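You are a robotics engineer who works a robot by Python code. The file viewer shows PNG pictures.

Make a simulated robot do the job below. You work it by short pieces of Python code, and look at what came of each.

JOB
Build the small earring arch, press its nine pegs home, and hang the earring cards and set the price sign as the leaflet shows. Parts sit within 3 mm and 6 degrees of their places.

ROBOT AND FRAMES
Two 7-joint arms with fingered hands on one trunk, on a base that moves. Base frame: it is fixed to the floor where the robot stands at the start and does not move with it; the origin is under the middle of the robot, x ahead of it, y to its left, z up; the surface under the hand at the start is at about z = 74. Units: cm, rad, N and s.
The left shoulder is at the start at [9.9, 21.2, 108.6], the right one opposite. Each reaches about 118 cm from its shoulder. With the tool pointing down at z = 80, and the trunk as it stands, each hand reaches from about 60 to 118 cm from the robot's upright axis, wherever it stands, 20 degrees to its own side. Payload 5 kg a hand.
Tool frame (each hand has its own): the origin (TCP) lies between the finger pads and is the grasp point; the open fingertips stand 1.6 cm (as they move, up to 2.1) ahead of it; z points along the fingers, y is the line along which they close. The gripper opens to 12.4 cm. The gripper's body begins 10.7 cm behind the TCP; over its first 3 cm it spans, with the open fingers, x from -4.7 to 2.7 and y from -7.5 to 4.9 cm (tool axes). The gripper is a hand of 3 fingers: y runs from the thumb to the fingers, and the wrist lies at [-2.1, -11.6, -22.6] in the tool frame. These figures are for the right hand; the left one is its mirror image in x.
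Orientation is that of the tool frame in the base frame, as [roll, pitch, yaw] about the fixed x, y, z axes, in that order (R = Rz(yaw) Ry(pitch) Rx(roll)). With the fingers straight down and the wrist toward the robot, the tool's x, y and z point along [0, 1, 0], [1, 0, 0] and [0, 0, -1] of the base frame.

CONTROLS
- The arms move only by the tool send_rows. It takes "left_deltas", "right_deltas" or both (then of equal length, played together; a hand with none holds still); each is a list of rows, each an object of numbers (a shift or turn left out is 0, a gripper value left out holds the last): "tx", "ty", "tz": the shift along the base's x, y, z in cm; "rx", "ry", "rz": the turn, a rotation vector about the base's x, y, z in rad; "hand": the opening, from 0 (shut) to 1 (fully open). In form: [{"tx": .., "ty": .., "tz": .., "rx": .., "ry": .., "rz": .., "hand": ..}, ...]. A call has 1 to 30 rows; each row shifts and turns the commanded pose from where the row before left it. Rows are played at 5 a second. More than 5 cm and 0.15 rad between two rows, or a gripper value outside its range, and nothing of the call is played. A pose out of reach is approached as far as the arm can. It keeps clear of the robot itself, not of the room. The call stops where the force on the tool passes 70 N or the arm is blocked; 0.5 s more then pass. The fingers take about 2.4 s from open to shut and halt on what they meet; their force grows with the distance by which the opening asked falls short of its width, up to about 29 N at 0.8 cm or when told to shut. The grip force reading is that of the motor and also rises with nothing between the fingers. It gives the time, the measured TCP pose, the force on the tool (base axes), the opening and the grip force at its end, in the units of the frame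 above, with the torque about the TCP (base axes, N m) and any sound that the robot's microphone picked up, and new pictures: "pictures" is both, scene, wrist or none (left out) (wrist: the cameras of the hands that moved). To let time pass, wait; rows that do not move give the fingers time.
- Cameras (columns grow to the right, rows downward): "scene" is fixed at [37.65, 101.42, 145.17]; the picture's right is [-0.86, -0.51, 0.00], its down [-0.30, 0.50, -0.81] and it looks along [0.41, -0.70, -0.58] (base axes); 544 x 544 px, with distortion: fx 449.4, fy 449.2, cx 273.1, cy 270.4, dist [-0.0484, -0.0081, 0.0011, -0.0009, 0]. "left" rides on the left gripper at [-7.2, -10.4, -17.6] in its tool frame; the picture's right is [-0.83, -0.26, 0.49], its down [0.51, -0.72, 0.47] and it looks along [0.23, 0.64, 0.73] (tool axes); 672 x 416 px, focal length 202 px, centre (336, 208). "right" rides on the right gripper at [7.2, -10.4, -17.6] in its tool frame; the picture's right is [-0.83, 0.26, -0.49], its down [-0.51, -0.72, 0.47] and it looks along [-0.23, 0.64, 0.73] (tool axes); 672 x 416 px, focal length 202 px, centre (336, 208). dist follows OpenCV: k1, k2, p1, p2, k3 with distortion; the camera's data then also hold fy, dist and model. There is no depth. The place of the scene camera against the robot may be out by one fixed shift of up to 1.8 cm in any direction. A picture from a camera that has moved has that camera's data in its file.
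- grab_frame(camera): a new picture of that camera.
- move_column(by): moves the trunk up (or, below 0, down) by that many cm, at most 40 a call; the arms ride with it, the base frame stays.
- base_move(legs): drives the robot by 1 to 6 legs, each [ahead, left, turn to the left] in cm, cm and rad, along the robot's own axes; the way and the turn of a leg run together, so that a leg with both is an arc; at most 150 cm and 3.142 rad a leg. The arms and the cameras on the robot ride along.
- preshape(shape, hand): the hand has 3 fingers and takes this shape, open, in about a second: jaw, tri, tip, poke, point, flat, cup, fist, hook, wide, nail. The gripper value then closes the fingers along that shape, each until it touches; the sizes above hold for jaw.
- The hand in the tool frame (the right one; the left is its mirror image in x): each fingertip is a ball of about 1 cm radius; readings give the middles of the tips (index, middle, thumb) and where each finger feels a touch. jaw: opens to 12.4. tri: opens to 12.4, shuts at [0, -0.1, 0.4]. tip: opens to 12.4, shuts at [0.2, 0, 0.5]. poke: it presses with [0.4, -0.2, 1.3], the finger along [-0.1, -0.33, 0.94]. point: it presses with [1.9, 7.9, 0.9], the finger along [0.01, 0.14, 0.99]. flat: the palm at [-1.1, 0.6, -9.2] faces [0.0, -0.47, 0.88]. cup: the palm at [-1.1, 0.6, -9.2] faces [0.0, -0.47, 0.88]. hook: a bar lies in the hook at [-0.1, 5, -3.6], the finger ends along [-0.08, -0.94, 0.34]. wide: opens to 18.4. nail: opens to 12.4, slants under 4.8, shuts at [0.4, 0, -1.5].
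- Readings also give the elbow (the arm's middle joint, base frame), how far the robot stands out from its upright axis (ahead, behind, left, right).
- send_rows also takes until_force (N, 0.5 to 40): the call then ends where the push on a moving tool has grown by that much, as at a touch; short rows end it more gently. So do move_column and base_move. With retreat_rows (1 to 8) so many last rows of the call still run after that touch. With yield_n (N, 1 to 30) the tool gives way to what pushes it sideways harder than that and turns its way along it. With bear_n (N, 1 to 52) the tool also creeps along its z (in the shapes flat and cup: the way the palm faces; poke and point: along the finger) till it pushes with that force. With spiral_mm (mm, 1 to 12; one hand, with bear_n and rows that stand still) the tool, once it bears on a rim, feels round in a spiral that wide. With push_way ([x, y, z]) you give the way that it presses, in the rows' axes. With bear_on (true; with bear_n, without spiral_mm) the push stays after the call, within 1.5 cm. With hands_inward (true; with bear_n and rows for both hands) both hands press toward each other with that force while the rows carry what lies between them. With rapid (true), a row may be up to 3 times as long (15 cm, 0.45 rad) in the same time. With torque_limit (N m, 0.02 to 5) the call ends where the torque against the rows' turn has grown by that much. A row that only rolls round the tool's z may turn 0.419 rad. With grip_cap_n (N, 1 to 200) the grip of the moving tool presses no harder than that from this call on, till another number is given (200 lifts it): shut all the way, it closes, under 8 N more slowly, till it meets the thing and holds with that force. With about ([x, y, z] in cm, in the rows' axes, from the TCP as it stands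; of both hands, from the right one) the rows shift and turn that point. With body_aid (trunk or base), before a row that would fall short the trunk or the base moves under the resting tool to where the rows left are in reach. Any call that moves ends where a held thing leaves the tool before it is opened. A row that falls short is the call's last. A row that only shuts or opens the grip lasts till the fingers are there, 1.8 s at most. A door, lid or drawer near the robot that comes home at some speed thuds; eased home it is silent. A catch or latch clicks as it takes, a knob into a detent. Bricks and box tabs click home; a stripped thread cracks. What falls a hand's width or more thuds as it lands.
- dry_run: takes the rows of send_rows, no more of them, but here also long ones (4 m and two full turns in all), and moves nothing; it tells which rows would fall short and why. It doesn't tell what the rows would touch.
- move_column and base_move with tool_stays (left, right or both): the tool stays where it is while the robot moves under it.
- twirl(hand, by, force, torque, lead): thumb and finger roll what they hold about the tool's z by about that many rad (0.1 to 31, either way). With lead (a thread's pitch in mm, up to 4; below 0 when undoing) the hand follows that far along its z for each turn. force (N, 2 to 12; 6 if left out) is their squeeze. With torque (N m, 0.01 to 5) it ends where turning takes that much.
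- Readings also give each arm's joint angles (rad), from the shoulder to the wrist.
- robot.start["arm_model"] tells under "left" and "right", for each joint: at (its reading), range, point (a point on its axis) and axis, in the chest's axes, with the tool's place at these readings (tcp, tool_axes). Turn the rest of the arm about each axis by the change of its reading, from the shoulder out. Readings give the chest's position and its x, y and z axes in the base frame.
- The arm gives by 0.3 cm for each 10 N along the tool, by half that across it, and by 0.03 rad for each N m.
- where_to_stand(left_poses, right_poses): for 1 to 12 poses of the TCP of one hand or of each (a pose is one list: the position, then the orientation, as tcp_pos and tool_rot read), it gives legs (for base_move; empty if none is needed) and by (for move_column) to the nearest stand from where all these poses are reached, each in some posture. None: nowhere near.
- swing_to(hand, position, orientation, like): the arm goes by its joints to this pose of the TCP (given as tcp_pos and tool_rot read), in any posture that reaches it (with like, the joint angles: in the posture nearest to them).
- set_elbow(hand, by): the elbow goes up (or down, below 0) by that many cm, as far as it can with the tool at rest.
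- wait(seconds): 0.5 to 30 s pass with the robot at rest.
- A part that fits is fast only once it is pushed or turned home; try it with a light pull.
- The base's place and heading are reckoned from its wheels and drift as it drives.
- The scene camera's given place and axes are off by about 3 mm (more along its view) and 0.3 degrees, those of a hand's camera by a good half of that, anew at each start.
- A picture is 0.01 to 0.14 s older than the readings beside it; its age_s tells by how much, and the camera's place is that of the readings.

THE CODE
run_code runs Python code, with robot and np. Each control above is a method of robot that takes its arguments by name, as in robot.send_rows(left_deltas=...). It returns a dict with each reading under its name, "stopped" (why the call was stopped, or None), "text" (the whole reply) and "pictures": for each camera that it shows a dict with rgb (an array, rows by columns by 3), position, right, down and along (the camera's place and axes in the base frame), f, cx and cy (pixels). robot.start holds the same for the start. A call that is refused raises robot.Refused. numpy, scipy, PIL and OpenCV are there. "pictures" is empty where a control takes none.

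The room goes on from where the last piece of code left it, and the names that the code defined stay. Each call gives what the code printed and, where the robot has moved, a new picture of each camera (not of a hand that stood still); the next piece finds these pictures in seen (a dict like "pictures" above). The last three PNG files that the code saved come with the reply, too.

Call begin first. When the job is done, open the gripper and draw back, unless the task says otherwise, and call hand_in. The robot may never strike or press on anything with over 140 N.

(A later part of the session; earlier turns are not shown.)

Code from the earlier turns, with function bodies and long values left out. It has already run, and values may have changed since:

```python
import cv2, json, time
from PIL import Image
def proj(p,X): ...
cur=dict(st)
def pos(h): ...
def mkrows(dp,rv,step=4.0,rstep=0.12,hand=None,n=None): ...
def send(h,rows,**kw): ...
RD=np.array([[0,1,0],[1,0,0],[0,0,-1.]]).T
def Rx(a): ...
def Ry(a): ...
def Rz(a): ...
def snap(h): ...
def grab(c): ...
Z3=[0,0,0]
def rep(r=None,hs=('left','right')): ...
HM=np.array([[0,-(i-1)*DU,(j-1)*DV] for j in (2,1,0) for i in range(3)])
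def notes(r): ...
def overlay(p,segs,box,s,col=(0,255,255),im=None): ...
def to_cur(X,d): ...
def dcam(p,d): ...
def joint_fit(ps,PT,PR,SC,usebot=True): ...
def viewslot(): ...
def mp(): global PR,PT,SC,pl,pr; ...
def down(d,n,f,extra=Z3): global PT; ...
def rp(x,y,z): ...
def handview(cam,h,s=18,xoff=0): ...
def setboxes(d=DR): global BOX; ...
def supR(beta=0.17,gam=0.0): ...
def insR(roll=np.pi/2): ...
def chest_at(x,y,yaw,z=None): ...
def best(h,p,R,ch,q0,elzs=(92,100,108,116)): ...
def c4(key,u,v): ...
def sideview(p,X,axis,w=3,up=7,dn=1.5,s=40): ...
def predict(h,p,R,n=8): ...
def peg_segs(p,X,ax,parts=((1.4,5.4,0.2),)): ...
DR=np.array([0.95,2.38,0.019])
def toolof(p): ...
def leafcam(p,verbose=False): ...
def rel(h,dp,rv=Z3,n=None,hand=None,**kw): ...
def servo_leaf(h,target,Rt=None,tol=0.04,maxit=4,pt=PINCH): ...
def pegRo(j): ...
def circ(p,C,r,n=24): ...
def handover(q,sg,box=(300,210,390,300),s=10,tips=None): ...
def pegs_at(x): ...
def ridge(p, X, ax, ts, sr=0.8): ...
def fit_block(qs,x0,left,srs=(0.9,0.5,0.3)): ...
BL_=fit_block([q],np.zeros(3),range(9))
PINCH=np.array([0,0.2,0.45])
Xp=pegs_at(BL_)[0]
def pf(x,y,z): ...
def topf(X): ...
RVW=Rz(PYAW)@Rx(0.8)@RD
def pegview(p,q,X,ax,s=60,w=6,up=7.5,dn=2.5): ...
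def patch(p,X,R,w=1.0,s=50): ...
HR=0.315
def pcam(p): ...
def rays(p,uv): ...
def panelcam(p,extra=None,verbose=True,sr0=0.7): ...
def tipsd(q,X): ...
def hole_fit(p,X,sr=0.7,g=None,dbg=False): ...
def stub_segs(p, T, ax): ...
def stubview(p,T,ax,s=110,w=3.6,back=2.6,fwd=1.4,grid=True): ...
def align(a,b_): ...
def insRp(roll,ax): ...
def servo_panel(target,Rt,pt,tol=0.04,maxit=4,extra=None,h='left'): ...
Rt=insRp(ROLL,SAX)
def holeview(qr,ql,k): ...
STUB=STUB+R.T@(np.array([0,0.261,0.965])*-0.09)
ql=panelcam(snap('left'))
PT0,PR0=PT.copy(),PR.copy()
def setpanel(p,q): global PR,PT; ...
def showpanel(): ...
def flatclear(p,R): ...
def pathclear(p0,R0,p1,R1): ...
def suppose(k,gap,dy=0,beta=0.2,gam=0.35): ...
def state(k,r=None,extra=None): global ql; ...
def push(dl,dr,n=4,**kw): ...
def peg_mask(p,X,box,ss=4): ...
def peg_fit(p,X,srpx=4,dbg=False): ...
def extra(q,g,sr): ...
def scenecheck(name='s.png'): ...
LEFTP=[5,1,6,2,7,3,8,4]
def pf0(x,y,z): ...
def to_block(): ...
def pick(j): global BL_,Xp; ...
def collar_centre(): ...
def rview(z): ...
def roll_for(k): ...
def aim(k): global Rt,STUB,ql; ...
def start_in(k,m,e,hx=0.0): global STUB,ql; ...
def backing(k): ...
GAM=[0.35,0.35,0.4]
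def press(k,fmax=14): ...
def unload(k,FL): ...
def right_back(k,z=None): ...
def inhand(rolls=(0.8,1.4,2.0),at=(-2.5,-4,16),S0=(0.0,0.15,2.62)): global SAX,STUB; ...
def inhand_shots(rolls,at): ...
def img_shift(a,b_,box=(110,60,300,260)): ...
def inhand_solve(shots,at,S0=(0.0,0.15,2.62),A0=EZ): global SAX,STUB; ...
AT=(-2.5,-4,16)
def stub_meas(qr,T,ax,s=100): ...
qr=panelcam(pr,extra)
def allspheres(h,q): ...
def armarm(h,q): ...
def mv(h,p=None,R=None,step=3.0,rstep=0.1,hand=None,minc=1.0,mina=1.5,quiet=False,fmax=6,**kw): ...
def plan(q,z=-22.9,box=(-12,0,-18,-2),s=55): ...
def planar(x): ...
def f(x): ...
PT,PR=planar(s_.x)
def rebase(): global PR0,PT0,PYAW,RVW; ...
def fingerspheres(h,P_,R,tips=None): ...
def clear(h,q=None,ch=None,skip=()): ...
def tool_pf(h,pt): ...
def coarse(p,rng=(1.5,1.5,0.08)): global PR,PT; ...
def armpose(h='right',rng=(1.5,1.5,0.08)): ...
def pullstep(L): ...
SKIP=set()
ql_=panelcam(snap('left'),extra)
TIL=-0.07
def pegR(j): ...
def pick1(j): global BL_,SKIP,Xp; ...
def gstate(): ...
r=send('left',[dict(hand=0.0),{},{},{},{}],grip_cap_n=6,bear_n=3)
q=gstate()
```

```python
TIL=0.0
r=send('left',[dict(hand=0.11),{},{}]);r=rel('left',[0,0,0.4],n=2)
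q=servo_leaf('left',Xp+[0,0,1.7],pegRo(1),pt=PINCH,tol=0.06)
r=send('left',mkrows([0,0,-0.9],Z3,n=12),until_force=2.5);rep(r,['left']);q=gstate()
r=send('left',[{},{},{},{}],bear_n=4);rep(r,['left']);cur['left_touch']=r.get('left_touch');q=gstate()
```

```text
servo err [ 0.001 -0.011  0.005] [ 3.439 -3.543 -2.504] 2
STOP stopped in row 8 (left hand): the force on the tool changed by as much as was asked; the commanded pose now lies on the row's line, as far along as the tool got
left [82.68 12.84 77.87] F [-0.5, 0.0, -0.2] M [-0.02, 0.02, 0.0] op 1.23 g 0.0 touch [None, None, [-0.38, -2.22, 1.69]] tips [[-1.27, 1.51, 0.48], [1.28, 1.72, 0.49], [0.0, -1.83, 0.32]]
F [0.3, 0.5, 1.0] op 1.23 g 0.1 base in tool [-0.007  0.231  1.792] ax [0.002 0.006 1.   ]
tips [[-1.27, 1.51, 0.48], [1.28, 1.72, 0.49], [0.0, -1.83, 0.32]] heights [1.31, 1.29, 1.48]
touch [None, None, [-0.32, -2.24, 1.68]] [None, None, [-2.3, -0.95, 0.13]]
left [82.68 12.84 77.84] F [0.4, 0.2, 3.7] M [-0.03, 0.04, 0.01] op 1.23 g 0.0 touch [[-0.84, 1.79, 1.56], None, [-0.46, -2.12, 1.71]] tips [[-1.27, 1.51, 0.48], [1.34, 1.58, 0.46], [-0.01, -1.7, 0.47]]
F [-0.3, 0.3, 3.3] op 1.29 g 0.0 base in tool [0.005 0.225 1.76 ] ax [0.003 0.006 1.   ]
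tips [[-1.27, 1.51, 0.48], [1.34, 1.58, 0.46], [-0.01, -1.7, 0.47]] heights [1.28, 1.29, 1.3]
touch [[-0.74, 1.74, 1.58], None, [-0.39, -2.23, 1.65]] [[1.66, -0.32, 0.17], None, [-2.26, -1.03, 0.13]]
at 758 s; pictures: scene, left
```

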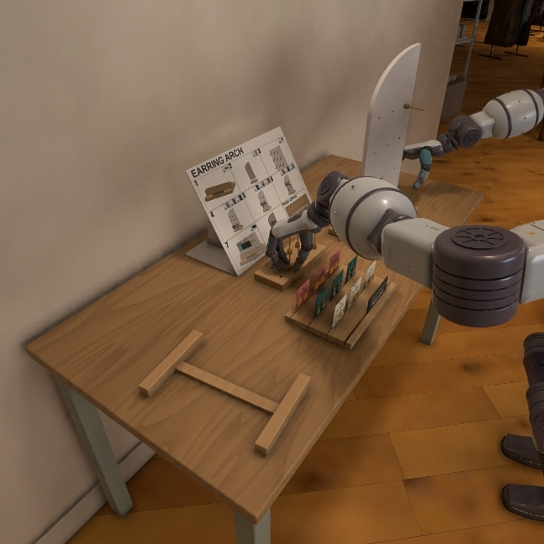

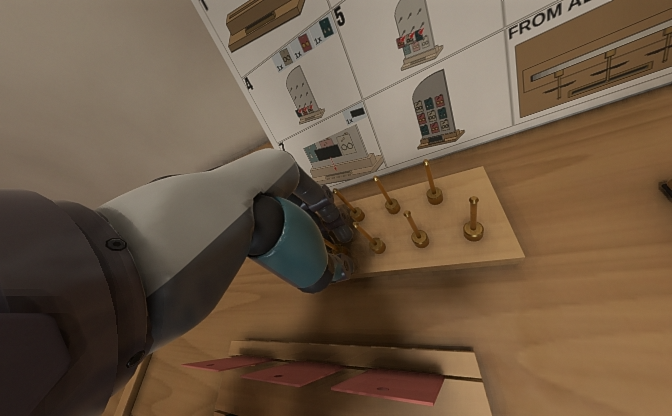

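```python
def upd(r):
    global cur
    for h in ('left','right'):
        if h+'_tcp_pos' in r: cur[h+'_touch']=None
    for k,v in r.items():
        if k!='pictures': cur[k]=v
    return r
r=send('left',[dict(hand=0.0),{},{},{},{}],grip_cap_n=5,bear_n=3);q=gstate()
r=send('left',mkrows([0,0,0.55],Z3,n=4)+[{},{}]);q=gstate()
def touchmean(n=8,h='left'):
    T=[]
    for i in range(n):
        r=upd(robot.wait(seconds=0.5));tc=r.get(h+'_touch')
        if tc and all(x is not None for x in tc): T.append(tc)
    return np.mean(T,0).round(2).tolist(),len(T),cur[h+'_opening'],cur[h+'_fingertips']
print(touchmean());robot.wait(seconds=30);print(touchmean());robot.wait(seconds=30);print(touchmean())
```

```text
F [-0.3, 0.7, 3.3] op 0.29 g 4.6 base in tool [-0.038  0.194  1.734] ax [0.003 0.005 1.   ]
tips [[-1.29, 0.91, 0.5], [1.18, 0.96, 0.44], [0.04, -1.28, 0.33]] heights [1.23, 1.29, 1.41]
touch [[-0.69, 0.78, 0.97], [0.51, 0.61, 0.52], [-0.07, -0.7, 0.71]] [[0.74, -0.47, 0.76], [0.26, 0.64, 1.21], [-0.85, -0.26, 1.03]]
F [-0.4, -0.2, -0.4] op 0.29 g 5.2 base in tool [-0.049  0.228  2.134] ax [0.002 0.005 1.   ]
tips [[-1.29, 0.91, 0.5], [1.18, 0.96, 0.44], [0.04, -1.28, 0.33]] heights [1.63, 1.69, 1.81]
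touch [[-0.49, 0.49, 0.43], [0.5, 0.63, 0.53], [0.02, -0.46, 0.47]] [[0.38, -0.35, 1.7], [0.25, 0.64, 1.6], [-0.67, -0.11, 1.67]]
([[-0.64, 0.51, 0.48], [0.54, 0.59, 0.52], [-0.02, -0.51, 0.54]], 8, 0.05, [[-1.28, 0.83, 0.48], [1.18, 0.96, 0.44], [0.05, -1.37, 0.43]])
([[-0.6, 0.49, 0.5], [0.59, 0.6, 0.5], [0.03, -0.51, 0.61]], 8, 0.08, [[-1.23, 0.82, 0.52], [1.32, 0.96, 0.46], [0.05, -1.37, 0.43]])
([[-0.59, 0.51, 0.48], [0.61, 0.58, 0.52], [-0.02, -0.41, 0.51]], 8, 0.24, [[-1.22, 0.85, 0.49], [1.32, 0.96, 0.46], [-0.02, -1.31, 0.31]])
at 834 s; pictures: scene, left
```

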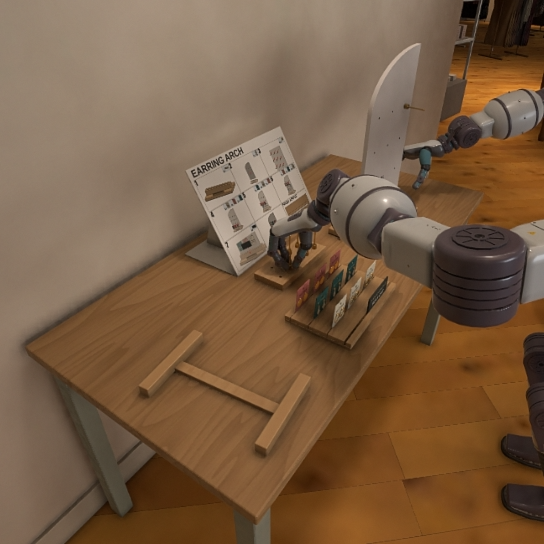

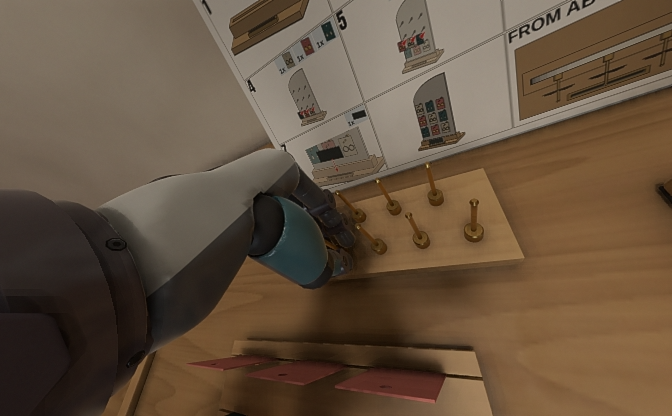

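```python
def tch(h='left'): return cur.get(h+'_touch')
def lift_carry(j):
    global SKIP
    r=send('left',mkrows([0,0,1.2],Z3,n=5));notes(r)
    r=rel('left',[0,0,6.5],n=6);rep(r,['left'])
    if r.get('left_touch') is None or any(x is None for x in r['left_touch']): raise RuntimeError('no three touches')
    LEFTP.remove(j)
    mv('left',[76,16,102],Rz(-0.1)@Ry(-0.3)@RD,quiet=True);SKIP=set()
    r=mv('left',pf0(-10,22,10),PR0@insRp(1.0,np.array([0,0,1.])));print(tch())
lift_carry(1)
SKIP={'panel'}
shots=inhand_shots((0.8,1.4,2.0),AT);ims=inhand_solve(shots,AT,(0,0.1,2.62));print(tch(),cur['t'])
Image.fromarray(np.hstack(ims)).save('a.png')
```

```text
left [82.49 12.87 85.83] F [0.1, -1.7, -0.4] M [-0.02, -0.03, 0.01] op 0.32 g 5.1 touch [[-0.6, 0.54, 0.46], [0.6, 0.56, 0.46], [0.0, -0.35, 0.51]] tips [[-1.22, 0.85, 0.49], [1.32, 0.96, 0.46], [-0.02, -1.31, 0.31]]
left at [ 65.22  -1.82 109.6 ] clr ('panel', 11.4, 22) aa 40.0 el [24.21, 51.98, 106.09] mj 0.1
[[-0.64, 0.54, 0.47], [0.57, 0.5, 0.53], [0.07, -0.34, 0.6]]
shifts [[0.0, 0.0], [0.2, 0.01], [0.13, 0.01]] STUB [-0.154  0.351  2.593] res [ 0.008  0.003 -0.012  0.002  0.008 -0.005] ax [-0.033  0.057  0.998] slopes [-0.012  0.006  0.003] w [0.57 0.56 0.57]
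[[-0.68, 0.52, 0.51], [0.61, 0.61, 0.51], [0.03, -0.31, 0.6]] 856.7
at 857 s; pictures: scene, right, left, a.png
```

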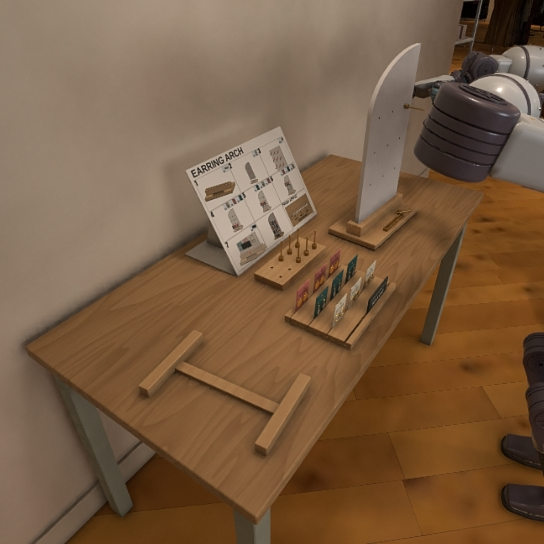

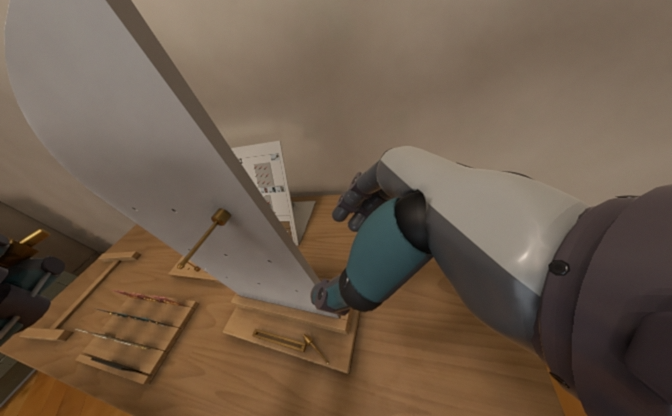

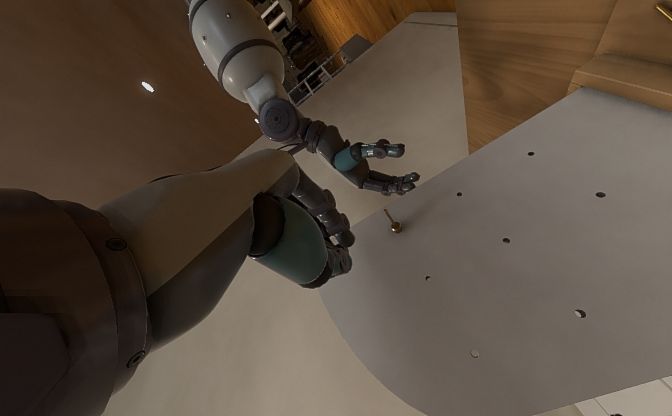

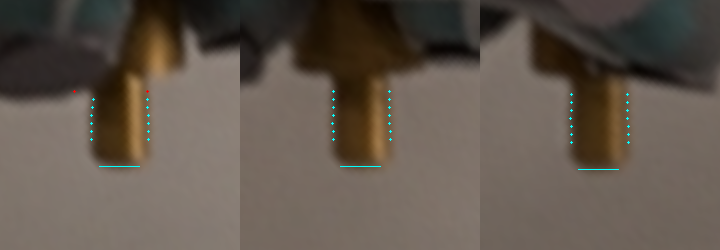

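```python
k=0
hv,im,m,e=aim(k);print(tch(),cur['t'])
Image.fromarray(hv).save('a.png');Image.fromarray(im).save('b.png')
```

```text
left at [ 62.53 -15.61 109.32] clr ('peg2', 12.4, 27) aa 22.0 el [39.21, 42.25, 117.89] mj 0.03
panel lean/yaw [ 0.4 -0.3  0.5] shift [-0.055 -0.055  0.047]
left at [ 68.6  -16.52 109.29] clr ('peg2', 9.9, 25) aa 21.5 el [40.62, 40.35, 117.37] mj 0.18
servo err [ 0.02   0.008 -0.062] [-1.5  3.6  2.3] 1 sd [0.028 0.012 0.008]
['L19', 'R12']
right holes [0, 1, 4, 5, 6, 7] res 0.91 [-0.041  0.045 -0.143] [-0.7  0.1  1.8]
hole seen at [ 0.    -0.024  0.076] 0.07163705297808436
stub meas [ 0.044 -0.002  0.571  0.266  0.044] e [-0.003  0.142  0.99 ]
stub est [-0.62  -0.008  0.062] e [-0.003  0.142  0.99 ]
[[-0.6, 0.54, 0.55], [0.65, 0.6, 0.44], [0.0, -0.39, 0.51]] 863.4
at 863 s; pictures: scene, right, left, a.png, b.png
```

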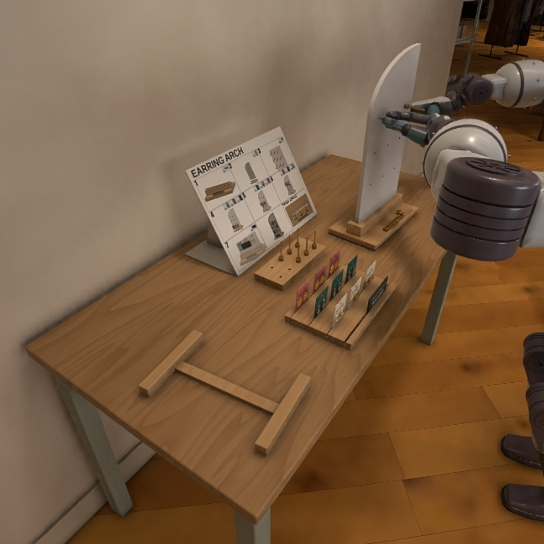

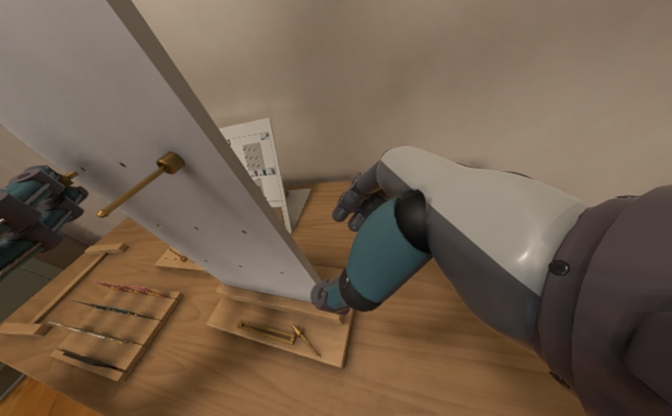

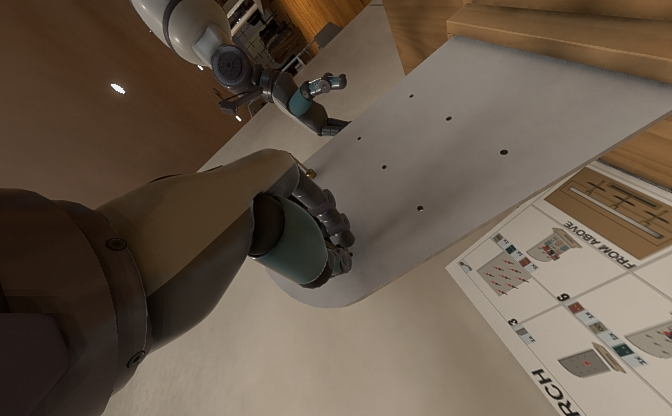

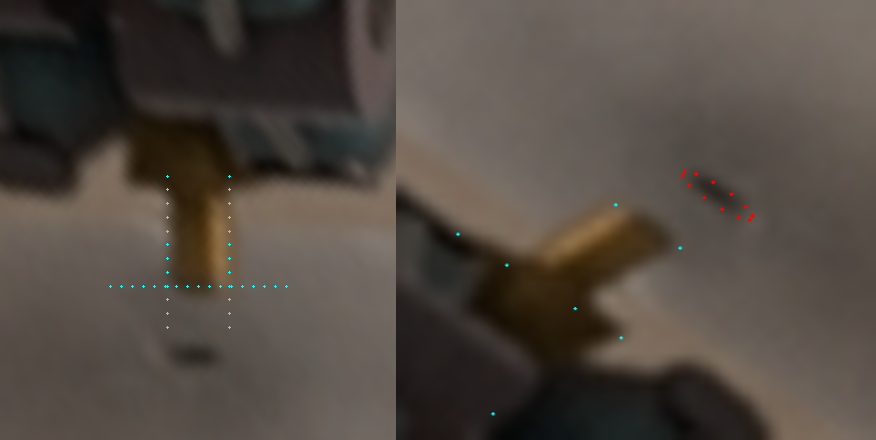

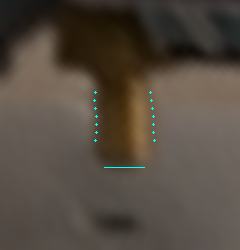

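```python
def start_in(k,corr,e):
    global STUB,ql
    t,R=toolof(ql);STUB=STUB+R.T@(e*corr)
    ql=servo_panel(HM[k]+[-0.35,0,0],Rt,STUB,extra=extra,tol=0.028,maxit=6)
    t,R=toolof(ql);gap=-(t+R@STUB)[0];adv=gap+(0.25 if k>=6 else 0.4)
    r=send('left',mkrows(PR@np.array([adv,0,0]),Z3,n=14),until_force=1.5)
    d,FL,FR,sh=state(k,r,extra)
    qr=panelcam(grab('right'),extra,verbose=False);return holeview(qr,ql,k)
hv=start_in(k,0.0,e);Image.fromarray(hv).save('a.png');print(cur['t'])
```

```text
servo err [ 0.057 -0.017 -0.015] [-1.5  4.   2.8] 5 sd [0.031 0.014 0.008]
depth [ 0.03 -0.02 -0.02] FL [-0.1 -0.1  0.6] FR [0.7 0.1 0.2] lean [15.  3.] sh [ 0.38 -0.18] op 0.16 touch [[-0.62, 0.46, 0.55], [0.61, 0.53, 0.61], [-0.03, -0.36, 0.59]]
stub est [ 0.03  -0.017 -0.025] e [-0.019  0.142  0.99 ]
873.3
at 873 s; pictures: scene, left, a.png
```

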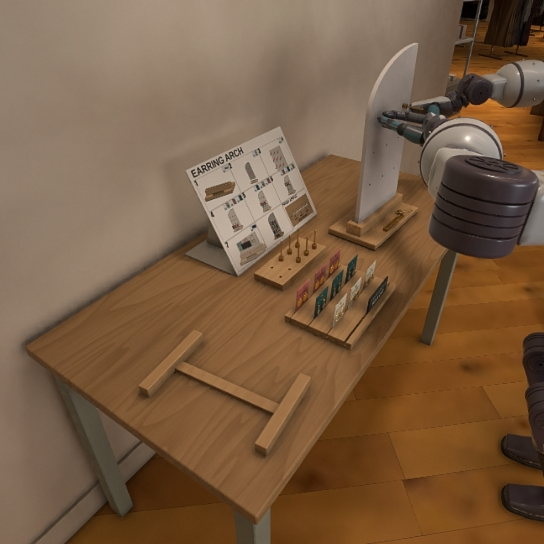

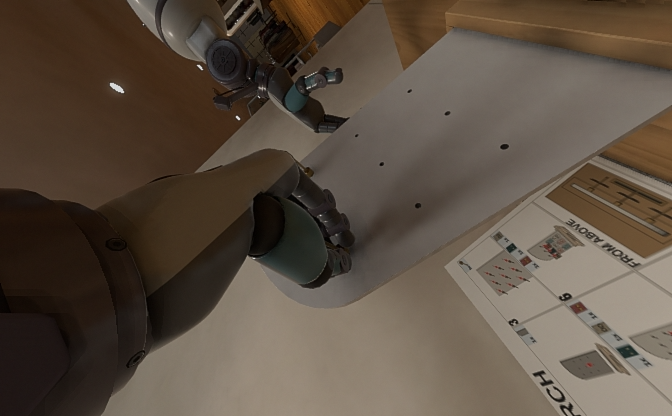

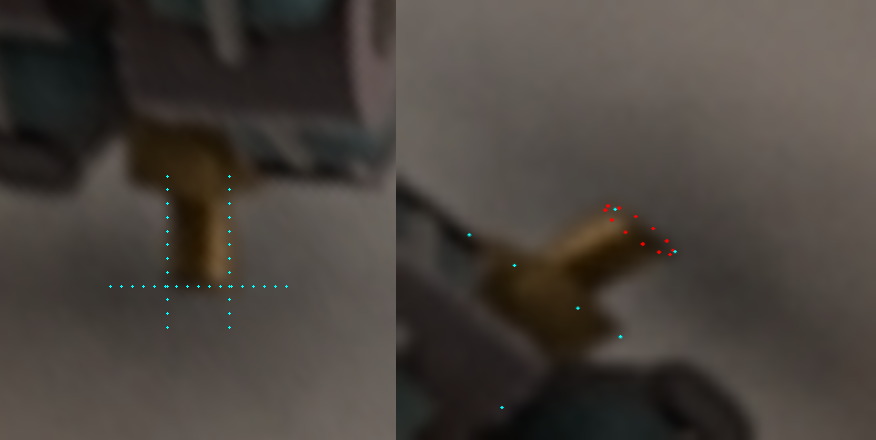

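```python
print(cur['right_shape'],GAM)
SKIP=set()
mv('right',pf0(3,-22,HM[k][2]-10),RVW,quiet=True)
r=upd(robot.preshape(shape='flat',hand='right'));print(cur['right_fingertips'])
SKIP={'panel'}
d,FL,FR,sh=backing(k)
for i in range(3):
    bal=np.clip((FL[0]+FR[0])*0.03,-0.08,0.08)+np.clip((0.1-sh[0])*0.25,-0.08,0.08)
    r=push(0.08+bal,0.11-bal);d,FL,FR,sh=state(k,r,extra)
    if FL[0]<-3: break
print(cur['t'])
```

```text
jaw [0.35, 0.35, 0.4]
[[1.42, 11.33, -2.38], [-1.5, 12.77, -2.13], [5.73, 6.7, -5.74]]
right at [ 68.8  -27.7  113.02] clr ('panel', 3.8, 15) aa 2.8 el [45.62, -66.37, 104.59] mj 0.24
STOP stopped in row 19 (right hand): the force on the tool changed by as much as was asked; the commanded pose now lies on the row's line, as far along as the tool got
touch R [None, [-1.52, 12.91, -1.68], None]
depth [-0.06 -0.02 -0.02] FL [-1.7  0.  -0.6] FR [2.8 0.3 0.1] lean [15.  5.] sh [ 0.35 -0.02] op 0.16 touch [[-0.61, 0.52, 0.68], [0.62, 0.51, 0.6], [0.16, -0.37, 0.8]]
depth [-0.07  0.01 -0.02] FL [-2.   0.3 -0.5] FR [ 2.1  0.6 -0.5] lean [15.  5.] sh [ 0.35 -0.05] op 0.16 touch [[-0.65, 0.4, 0.57], [0.61, 0.57, 0.61], [0.06, -0.4, 0.74]]
depth [-0.04 -0.02 -0.03] FL [-3.6  0.4  0.4] FR [ 2.7 -0.9 -0.4] lean [16.  5.] sh [ 0.37 -0.04] op 0.16 touch [[-0.62, 0.5, 0.63], [0.56, 0.52, 0.58], [0.03, -0.37, 0.8]]
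892.8
at 893 s; pictures: scene, right
```

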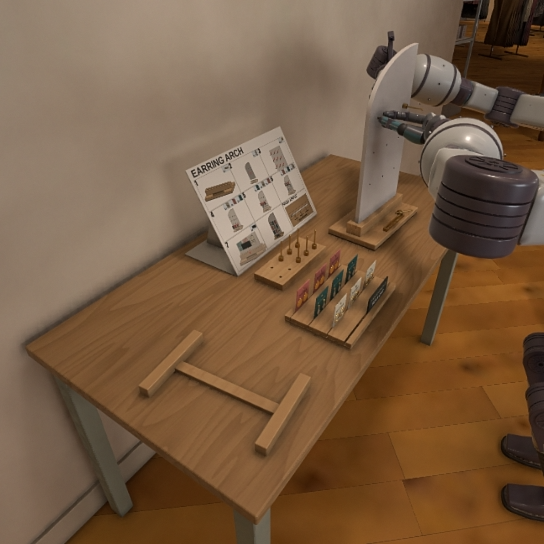

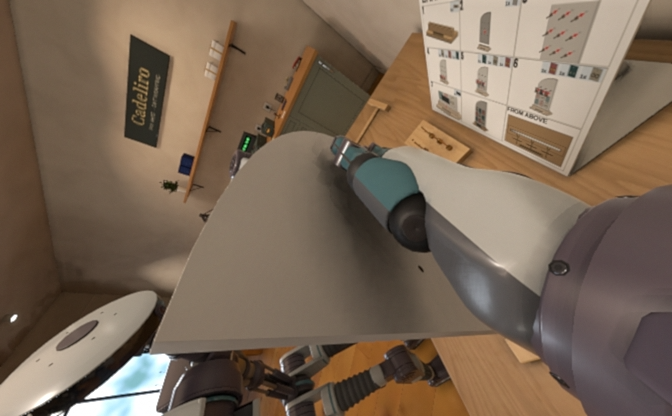

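```python
r=push(-0.12,-0.1);d,FL,FR,sh=state(k,r,extra)
p0=pos('left')
r=send('left',[{},{},{}],bear_n=2.5,spiral_mm=2.5,push_way=PR[:,0].tolist());print(r['text'][-900:]);print((pos('left')-p0)@PR)
d,FL,FR,sh=state(k,r,extra)
```

```text
depth [-0.04  0.02 -0.03] FL [-3.   0.7 -0.5] FR [ 2.6 -0.6 -0.3] lean [13.  6.] sh [ 0.31 -0.06] op 0.16 touch [[-0.56, 0.45, 0.58], [0.61, 0.49, 0.65], [0.19, -0.45, 0.84]]
1.13, 40.17, 116.97]
right_tcp_pos: [67.42, -27.44, 112.89]
right_tool_rot: [-1.865, -1.226, 1.412]
right_wrist_force: [1.4, -0.3, -0.1]
right_mean force: [1.78, -0.16, -0.08]
right_moment: [0.0, -0.06, -0.14]
right_opening: 11.88
right_grip_force: 0.0
right_shape: flat
right_fingertips: [[1.69, 11.88, -3.1], [-1.52, 13.25, -2.45], [5.07, 6.82, -5.75]]
right_touch: [-, [-1.57, 12.89, -1.73], -]
right_joint angles: [1.831, 0.967, -0.965, 1.487, 2.634, -1.593, 0.515]
right_elbow: [45.1, -67.1, 104.48]
left joints allow a turn about the tool's z of: [3.491, -4.363]
the left tool went since the first touch: [-0.17, 0.19, -0.13]
trunk travel left (down, up): [-31.6, 24.8]
robot x, y, heading: [-0.52, -13.8, 0.136]
stands out: [83.9, 29.1, 56.1, 67.8]
chest position: [7.09, -13.07, 113.75]
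chest axes: [[0.8189, 0.1137, -0.5626], [-0.1375, 0.9905, 0.0], [0.5573, 0.0773, 0.8267]]
stops so far: 1
[-0.116  0.093  0.009]
depth [-0.19  0.21 -0.17] FL [-0.3  0.2  1. ] FR [1.1 0.3 0. ] lean [10.  7.] sh [ 0.24 -0.07] op 0.19 touch [[-0.54, 0.47, 0.6], [0.56, 0.57, 0.74], [0.02, -0.38, 0.68]]
at 912 s; pictures: scene, right, left
```

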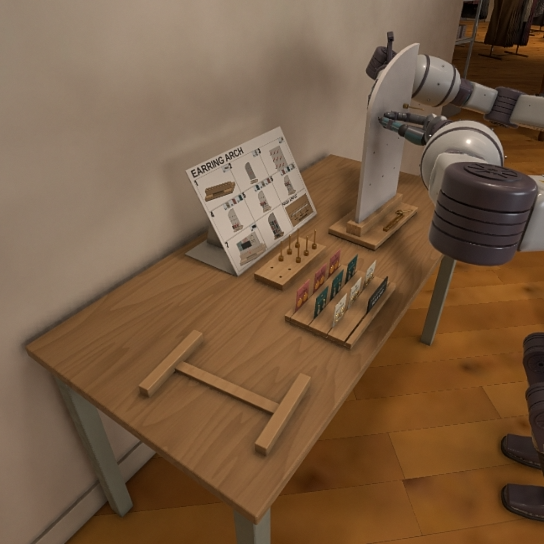

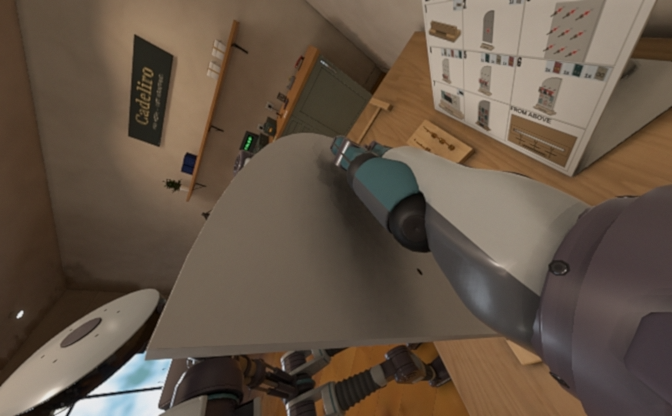

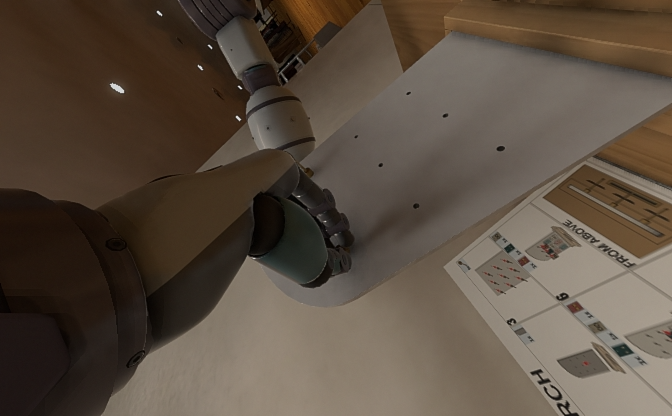

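```python
r=rel('left',PR@np.array([0.03,-0.19,0.15]),n=3);d,FL,FR,sh=state(k,r,extra)
right_back(k)
d,FL,FR,sh=state(k,None,extra)
qr=panelcam(grab('right'),extra);hv=holeview(qr,ql,k);Image.fromarray(hv).save('a.png');print(cur['t'])
```

```text
depth [-0.2   0.09 -0.05] FL [-2.4  0.6  0.4] FR [2.1 0.5 0.1] lean [8. 6.] sh [ 0.29 -0.08] op 0.19 touch [[-0.58, 0.51, 0.58], [0.62, 0.55, 0.7], [0.04, -0.5, 0.67]]
Traceback (most recent call last):
  File "code116", line 2, in <module>
    right_back(k)
    ~~~~~~~~~~^^^
  File "code80", line 10, in right_back
    mv('right',pf0(1,-18,max((HM[k][2] if z is None else z)-12.5,-17.5)),RVW,step=2.5,rstep=0.08,quiet=True)
    ~~^^^^^^^^^^^^^^^^^^^^^^^^^^^^^^^^^^^^^^^^^^^^^^^^^^^^^^^^^^^^^^^^^^^^^^^^^^^^^^^^^^^^^^^^^^^^^^^^^^^^^^
  File "code87", line 24, in mv
    if r['stopped']: raise RuntimeError('stopped: '+r['stopped'])
                     ^^^^^^^^^^^^^^^^^^^^^^^^^^^^^^^^^^^^^^^^^^^^
RuntimeError: stopped: stopped in row 2 (left hand): the held thing left the tool; the commanded pose is now the measured one
at 919 s; pictures: scene, right
```

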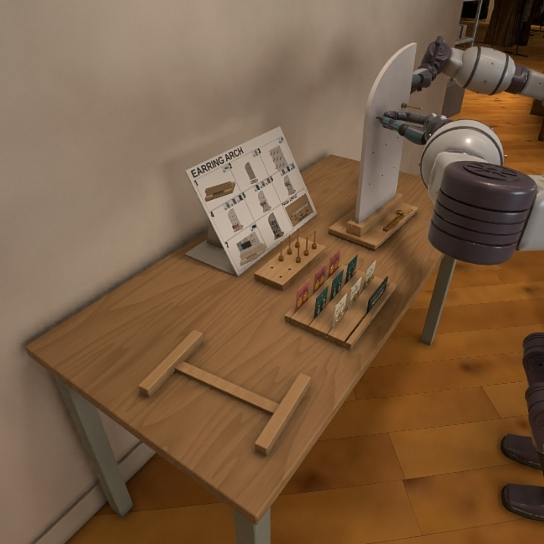

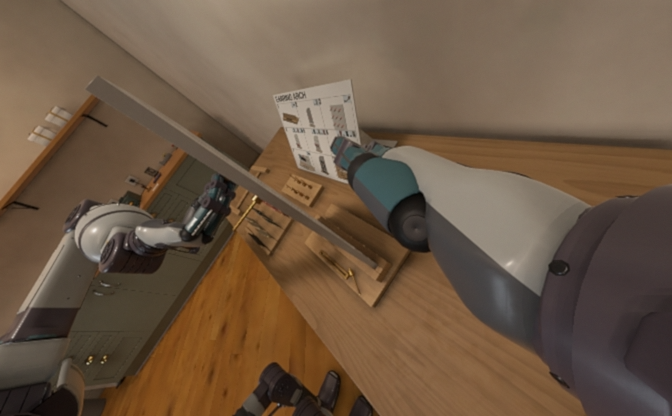

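```python
print(cur['text'][:1500])
pr_=grab('right');s_=grab('scene')
a=cv2.resize(pr_['rgb'][160:260,170:290],None,fx=7,fy=7,interpolation=cv2.INTER_CUBIC);b=cv2.resize(s_['rgb'][80:180,350:450],None,fx=7,fy=7,interpolation=cv2.INTER_CUBIC)
Image.fromarray(np.clip(np.hstack([a,b])*1.5,0,255).astype(np.uint8)).save('a.png')
```

```text
t: 919.0
left_tcp_pos: [70.53, -16.85, 109.17]
left_tool_rot: [-1.081, -1.483, -2.164]
left_wrist_force: [-1.3, 0.1, -0.1]
left_moment: [0.03, 0.0, -0.01]
left_opening: 0.0
left_grip_force: 3.0
left_shape: tri
left_fingertips: [[-1.21, 0.58, 0.45], [1.33, 0.64, 0.35], [0.0, -0.9, 0.31]]
left_touch: [[-0.52, 0.48, 0.82], [0.71, 0.57, 0.92], -]
left_joint angles: [2.302, 0.667, -1.733, 2.288, -0.098, -0.731, 0.089]
left_elbow: [41.27, 40.09, 116.99]
right_tcp_pos: [69.77, -45.83, 105.12]
right_tool_rot: [-2.587, -1.015, 1.542]
right_wrist_force: [0.3, 0.0, 0.0]
right_moment: [0.05, 0.05, 0.07]
right_opening: 11.88
right_grip_force: 0.0
right_shape: flat
right_fingertips: [[1.69, 11.88, -3.1], [-1.51, 13.08, -2.33], [5.07, 6.82, -5.75]]
right_joint angles: [1.684, 1.403, -0.915, 1.614, 2.417, -1.293, 0.346]
right_elbow: [28.5, -78.53, 109.28]
right joints allow a turn about the tool's z of: [2.094, -1.745]
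trunk travel left (down, up): [-31.3, 25.0]
robot x, y, heading: [-0.51, -13.8, 0.136]
stands out: [79.2, 29.1, 56.0, 78.2]
chest position: [7.14, -13.03, 113.37]
chest axes: [[0.8173, 0.1134, -0.565], [-0.1375, 0.9905, 0.0], [0.5596, 0.0776, 0.8251]]
stops so far: 1
stopped in row 2 (left hand): the held thing left the tool; the commanded pose is now the measured one
at 919 s; pictures: a.png
```

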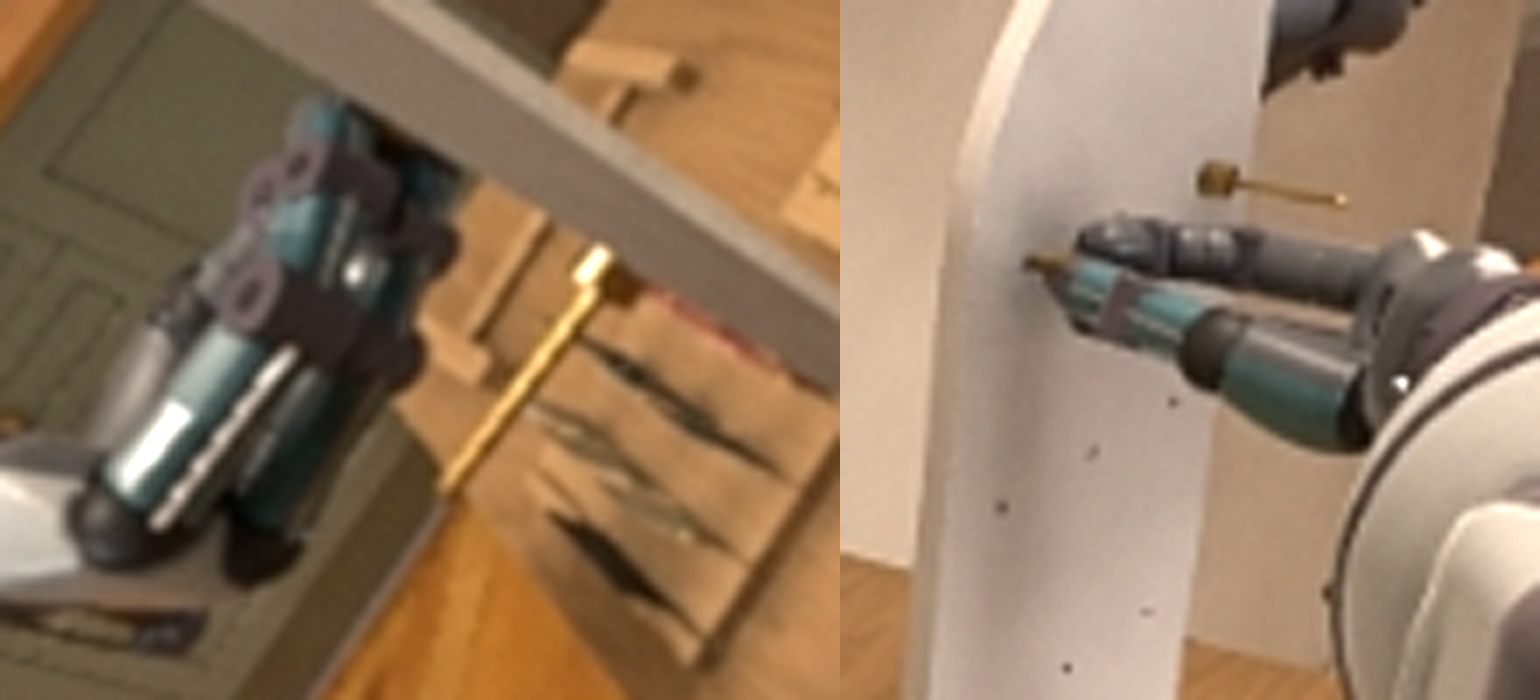

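```python
mv('right',pf0(-1,-18,HM[k][2]-12.5),RVW,step=4,rstep=0.14,quiet=True)
d,FL,FR,sh=state(k,None,extra);rep(cur,['left'])
qr=panelcam(grab('right'),extra);hv=holeview(qr,ql,k);Image.fromarray(hv).save('a.png');print(cur['t'])
s_=grab('scene');Image.fromarray(np.clip(cv2.resize(s_['rgb'][100:140,360:420],None,fx=14,fy=14,interpolation=cv2.INTER_CUBIC)*1.5,0,255).astype(np.uint8)).save('b.png')
```

```text
depth [-0.71  0.08 -0.04] FL [-0.6 -0.4 -0. ] FR [-0.2 -1.1  0.5] lean [25.  4.] sh [ 0.55 -0.3 ] op 0.0 touch [[-0.53, 0.42, 0.71], None, None]
left [ 70.43 -16.89 109.2 ] F [-0.7, -0.3, 0.0] M [0.0, -0.01, 0.01] op 0.0 g 3.5 touch [[-0.53, 0.42, 0.71], None, None] tips [[-1.21, 0.58, 0.45], [1.33, 0.64, 0.35], [0.0, -0.86, 0.31]]
right holes [1, 3, 4, 5, 6, 8] res 0.37 [-0.065 -0.181 -0.024] [-1.3  0.2  1.4]
stub est [-0.711  0.081 -0.036] e [-0.028  0.147  0.989]
920.9
at 921 s; pictures: scene, right, a.png, b.png
```

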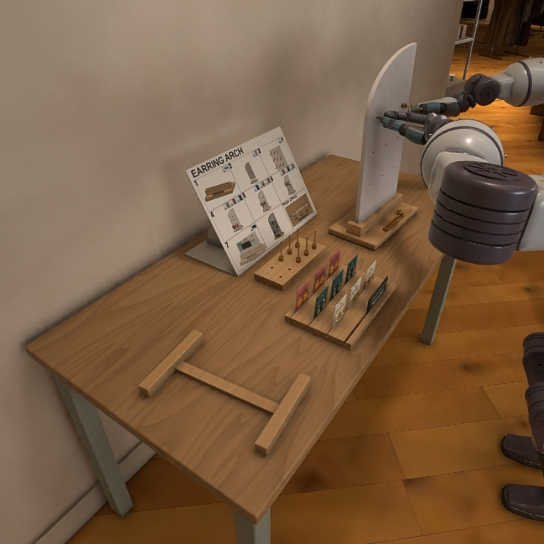

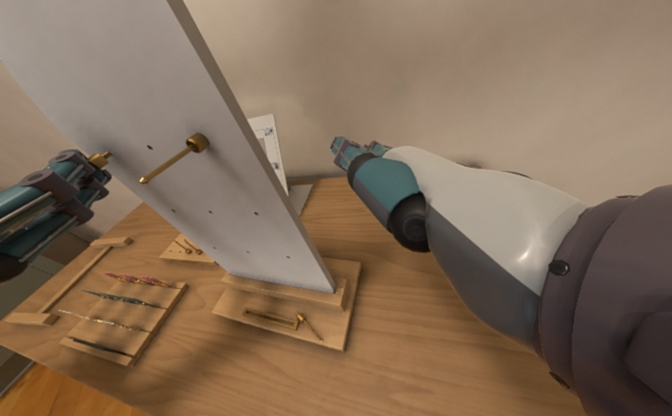

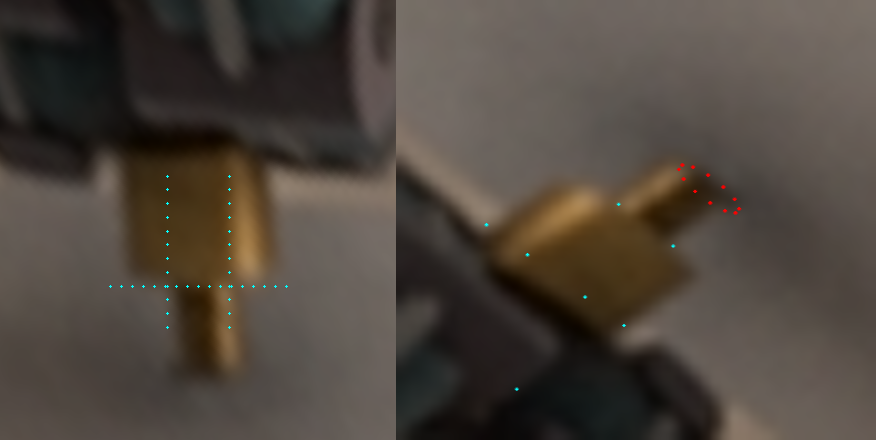

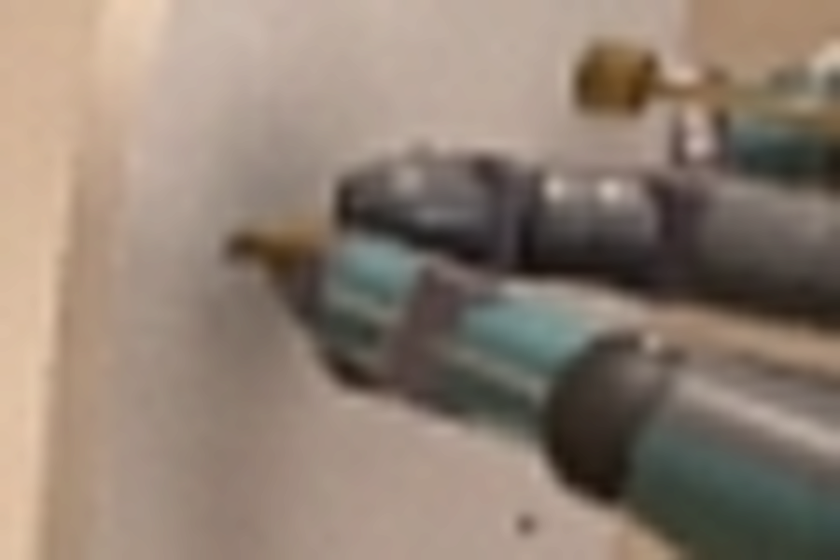

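```python
r=send('left',mkrows(PR@np.array([0.12,0,0.12]),Z3,n=3));d,FL,FR,sh=state(k,r,extra)
r=send('left',mkrows(PR@np.array([0.4,0,0.0]),Z3,n=10),until_force=1.5);d,FL,FR,sh=state(k,r,extra);rep(cur,['left'])
qr=panelcam(grab('right'),extra)
def pegview(qr,k,s=120):
    im,e=stubview(qr,HM[k]+[-0.6,0,0.],np.array([1.,0,0]));return im
import inspect
Image.fromarray(np.hstack([pegview(qr,k),holeview(qr,ql,k)])).save('a.png');print(cur['t'])
```

```text
depth [-0.64  0.05  0.06] FL [-1.  -0.7 -0.7] FR [ 0.1 -0.3 -0.2] lean [26.  7.] sh [ 0.71 -0.01] op 0.0 touch [[-0.63, 0.61, 1.0], None, None]
STOP stopped in row 5 (left hand): the force on the tool changed by as much as was asked; the commanded pose now lies on the row's line, as far along as the tool got
depth [-0.65  0.02  0.08] FL [-0.8 -0.  -0.3] FR [0.1 0.4 0.3] lean [26.  7.] sh [ 0.71 -0.02] op 0.0 touch [[-0.69, 0.6, 1.01], None, None]
left [ 70.49 -16.92 109.35] F [-0.8, 0.1, -0.3] M [-0.01, 0.0, 0.02] op 0.0 g 2.7 touch [[-0.69, 0.6, 1.01], None, None] tips [[-1.21, 0.58, 0.45], [1.33, 0.64, 0.35], [0.05, -0.81, 0.2]]
right holes [1, 3, 4, 5, 6, 8] res 0.38 [0.207 0.033 0.035] [-0.9  0.5  5.5]
stub est [-0.646  0.018  0.078] e [-0.029  0.144  0.989]
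924.3
at 924 s; pictures: scene, a.png
```

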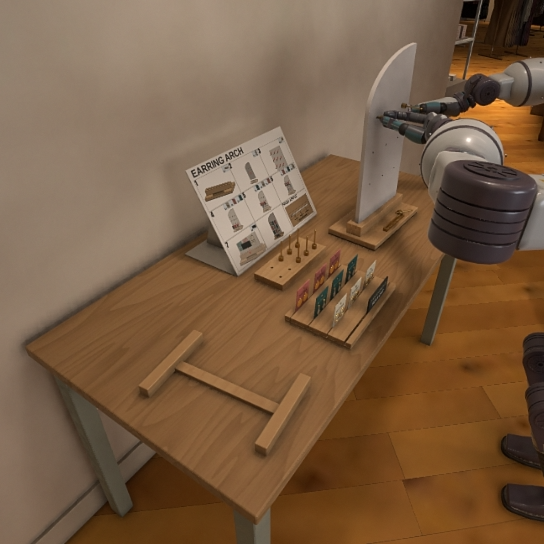

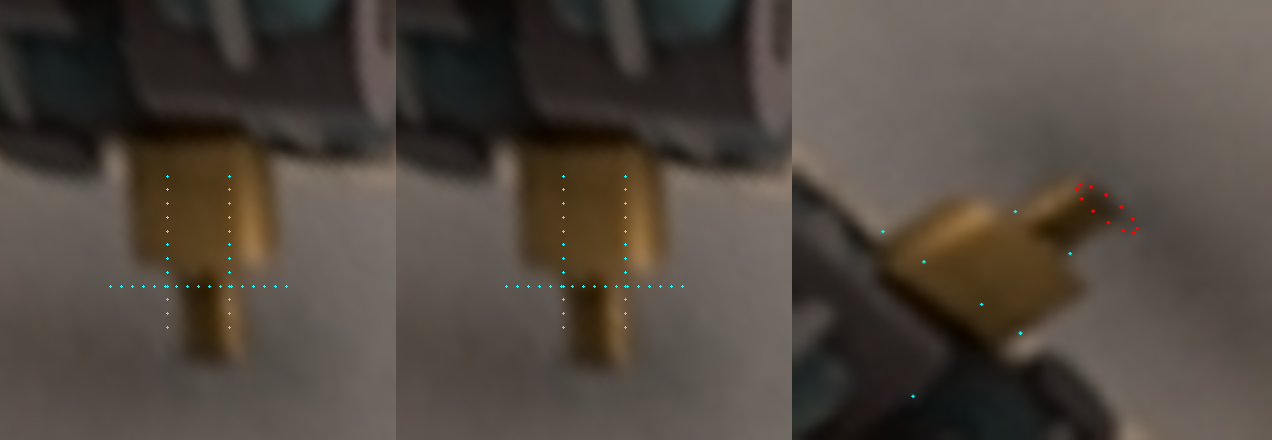

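```python
ims=[pegview(qr,k)]
for i in range(3):
    r=send('left',mkrows(PR@np.array([0.12,0,0.0]),Z3,n=3),grip_cap_n=10);d,FL,FR,sh=state(k,r,extra)
    qr=panelcam(grab('right'),extra,verbose=False);ims.append(pegview(qr,k));print(cur['left_fingertips'],cur['left_grip_force'])
    if FL[0]<-3: break
Image.fromarray(np.hstack(ims)).save('a.png');print(cur['t'])
```

```text
depth [-0.59 -0.04  0.09] FL [-5.  -0.8 -1.3] FR [ 0.8  0.3 -0.2] lean [25.  5.] sh [ 0.69 -0.09] op 0.0 touch [[-0.74, 0.66, 1.19], [0.63, 0.48, 0.98], [0.23, 0.23, 0.3]]
[[-1.17, 0.47, 0.43], [1.25, 0.51, 0.37], [-0.11, -0.6, 0.2]] 9.1
925.9
at 926 s; pictures: scene, a.png
```

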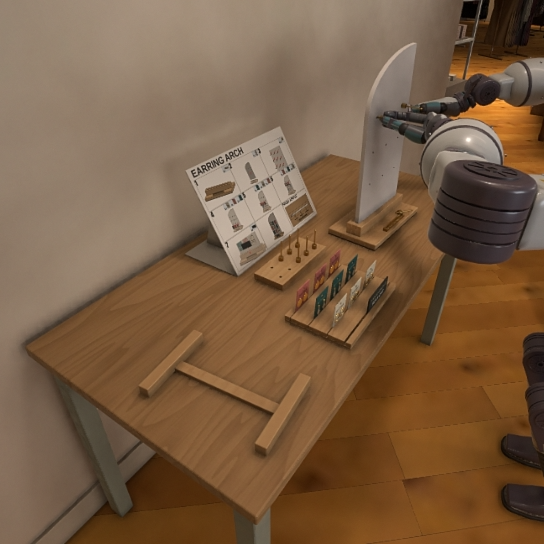

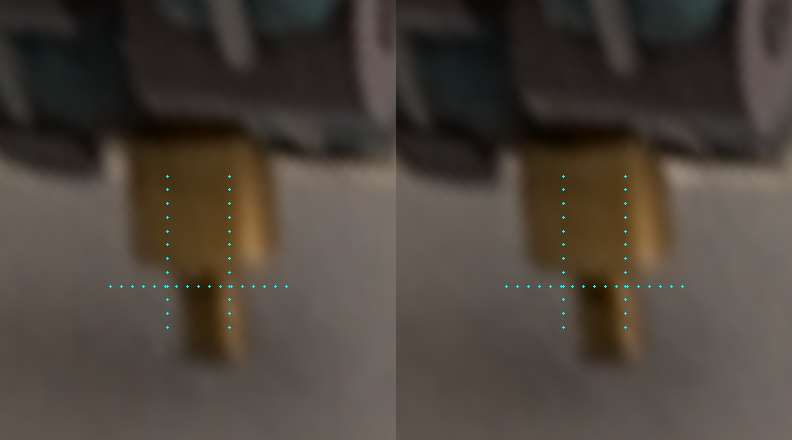

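```python
r=send('left',mkrows(PR@np.array([-0.1,0,0.0]),Z3,n=3));d,FL,FR,sh=state(k,r,extra)
def avg(h,n=4):
    ps=[grab(h) for i in range(n)];p=dict(ps[0]);p['rgb']=np.mean([x['rgb'].astype(float) for x in ps],0).astype(np.uint8);return p
def ringview(q,k,half=16,z=16,gain=1.6):
    uv=proj(q,HM[k])[0].astype(int);box=(uv[0]-half,uv[1]-half,uv[0]+half,uv[1]+half)
    ring=[(HM[k]+HR*np.array([0,np.cos(a),np.sin(a)]),)*2 for a in np.linspace(0,6.283,12,endpoint=False)]
    q=dict(q);q['rgb']=np.clip(q['rgb']*gain,0,255).astype(np.uint8)
    return overlay(q,ring,box,z,(255,0,0))
ql=panelcam(avg('left'),extra);qr=panelcam(avg('right'),extra)
Image.fromarray(np.hstack([ringview(ql,k),ringview(qr,k),ringview(qr,1)])).save('a.png');print(cur['t'],qr['position'])
```

```text
depth [-0.6   0.03  0.1 ] FL [-1.9 -1.6 -0.5] FR [0.8 0.6 0.7] lean [25.  5.] sh [ 0.68 -0.09] op 0.0 touch [[-0.68, 0.62, 1.19], [0.55, 0.39, 0.99], [0.01, 0.04, 0.52]]
left holes [3, 4, 5, 6, 7, 8] res 0.48 [-0.005 -0.001 -0.002] [ 0.  -0.1  0.1]
right holes [0, 1, 3, 4, 5, 6, 8] res 0.55 [ 0.117  0.019 -0.036] [-1.   0.4  2.9]
927.2 [-12.746 -25.395  14.071]
at 927 s; pictures: scene, a.png
```

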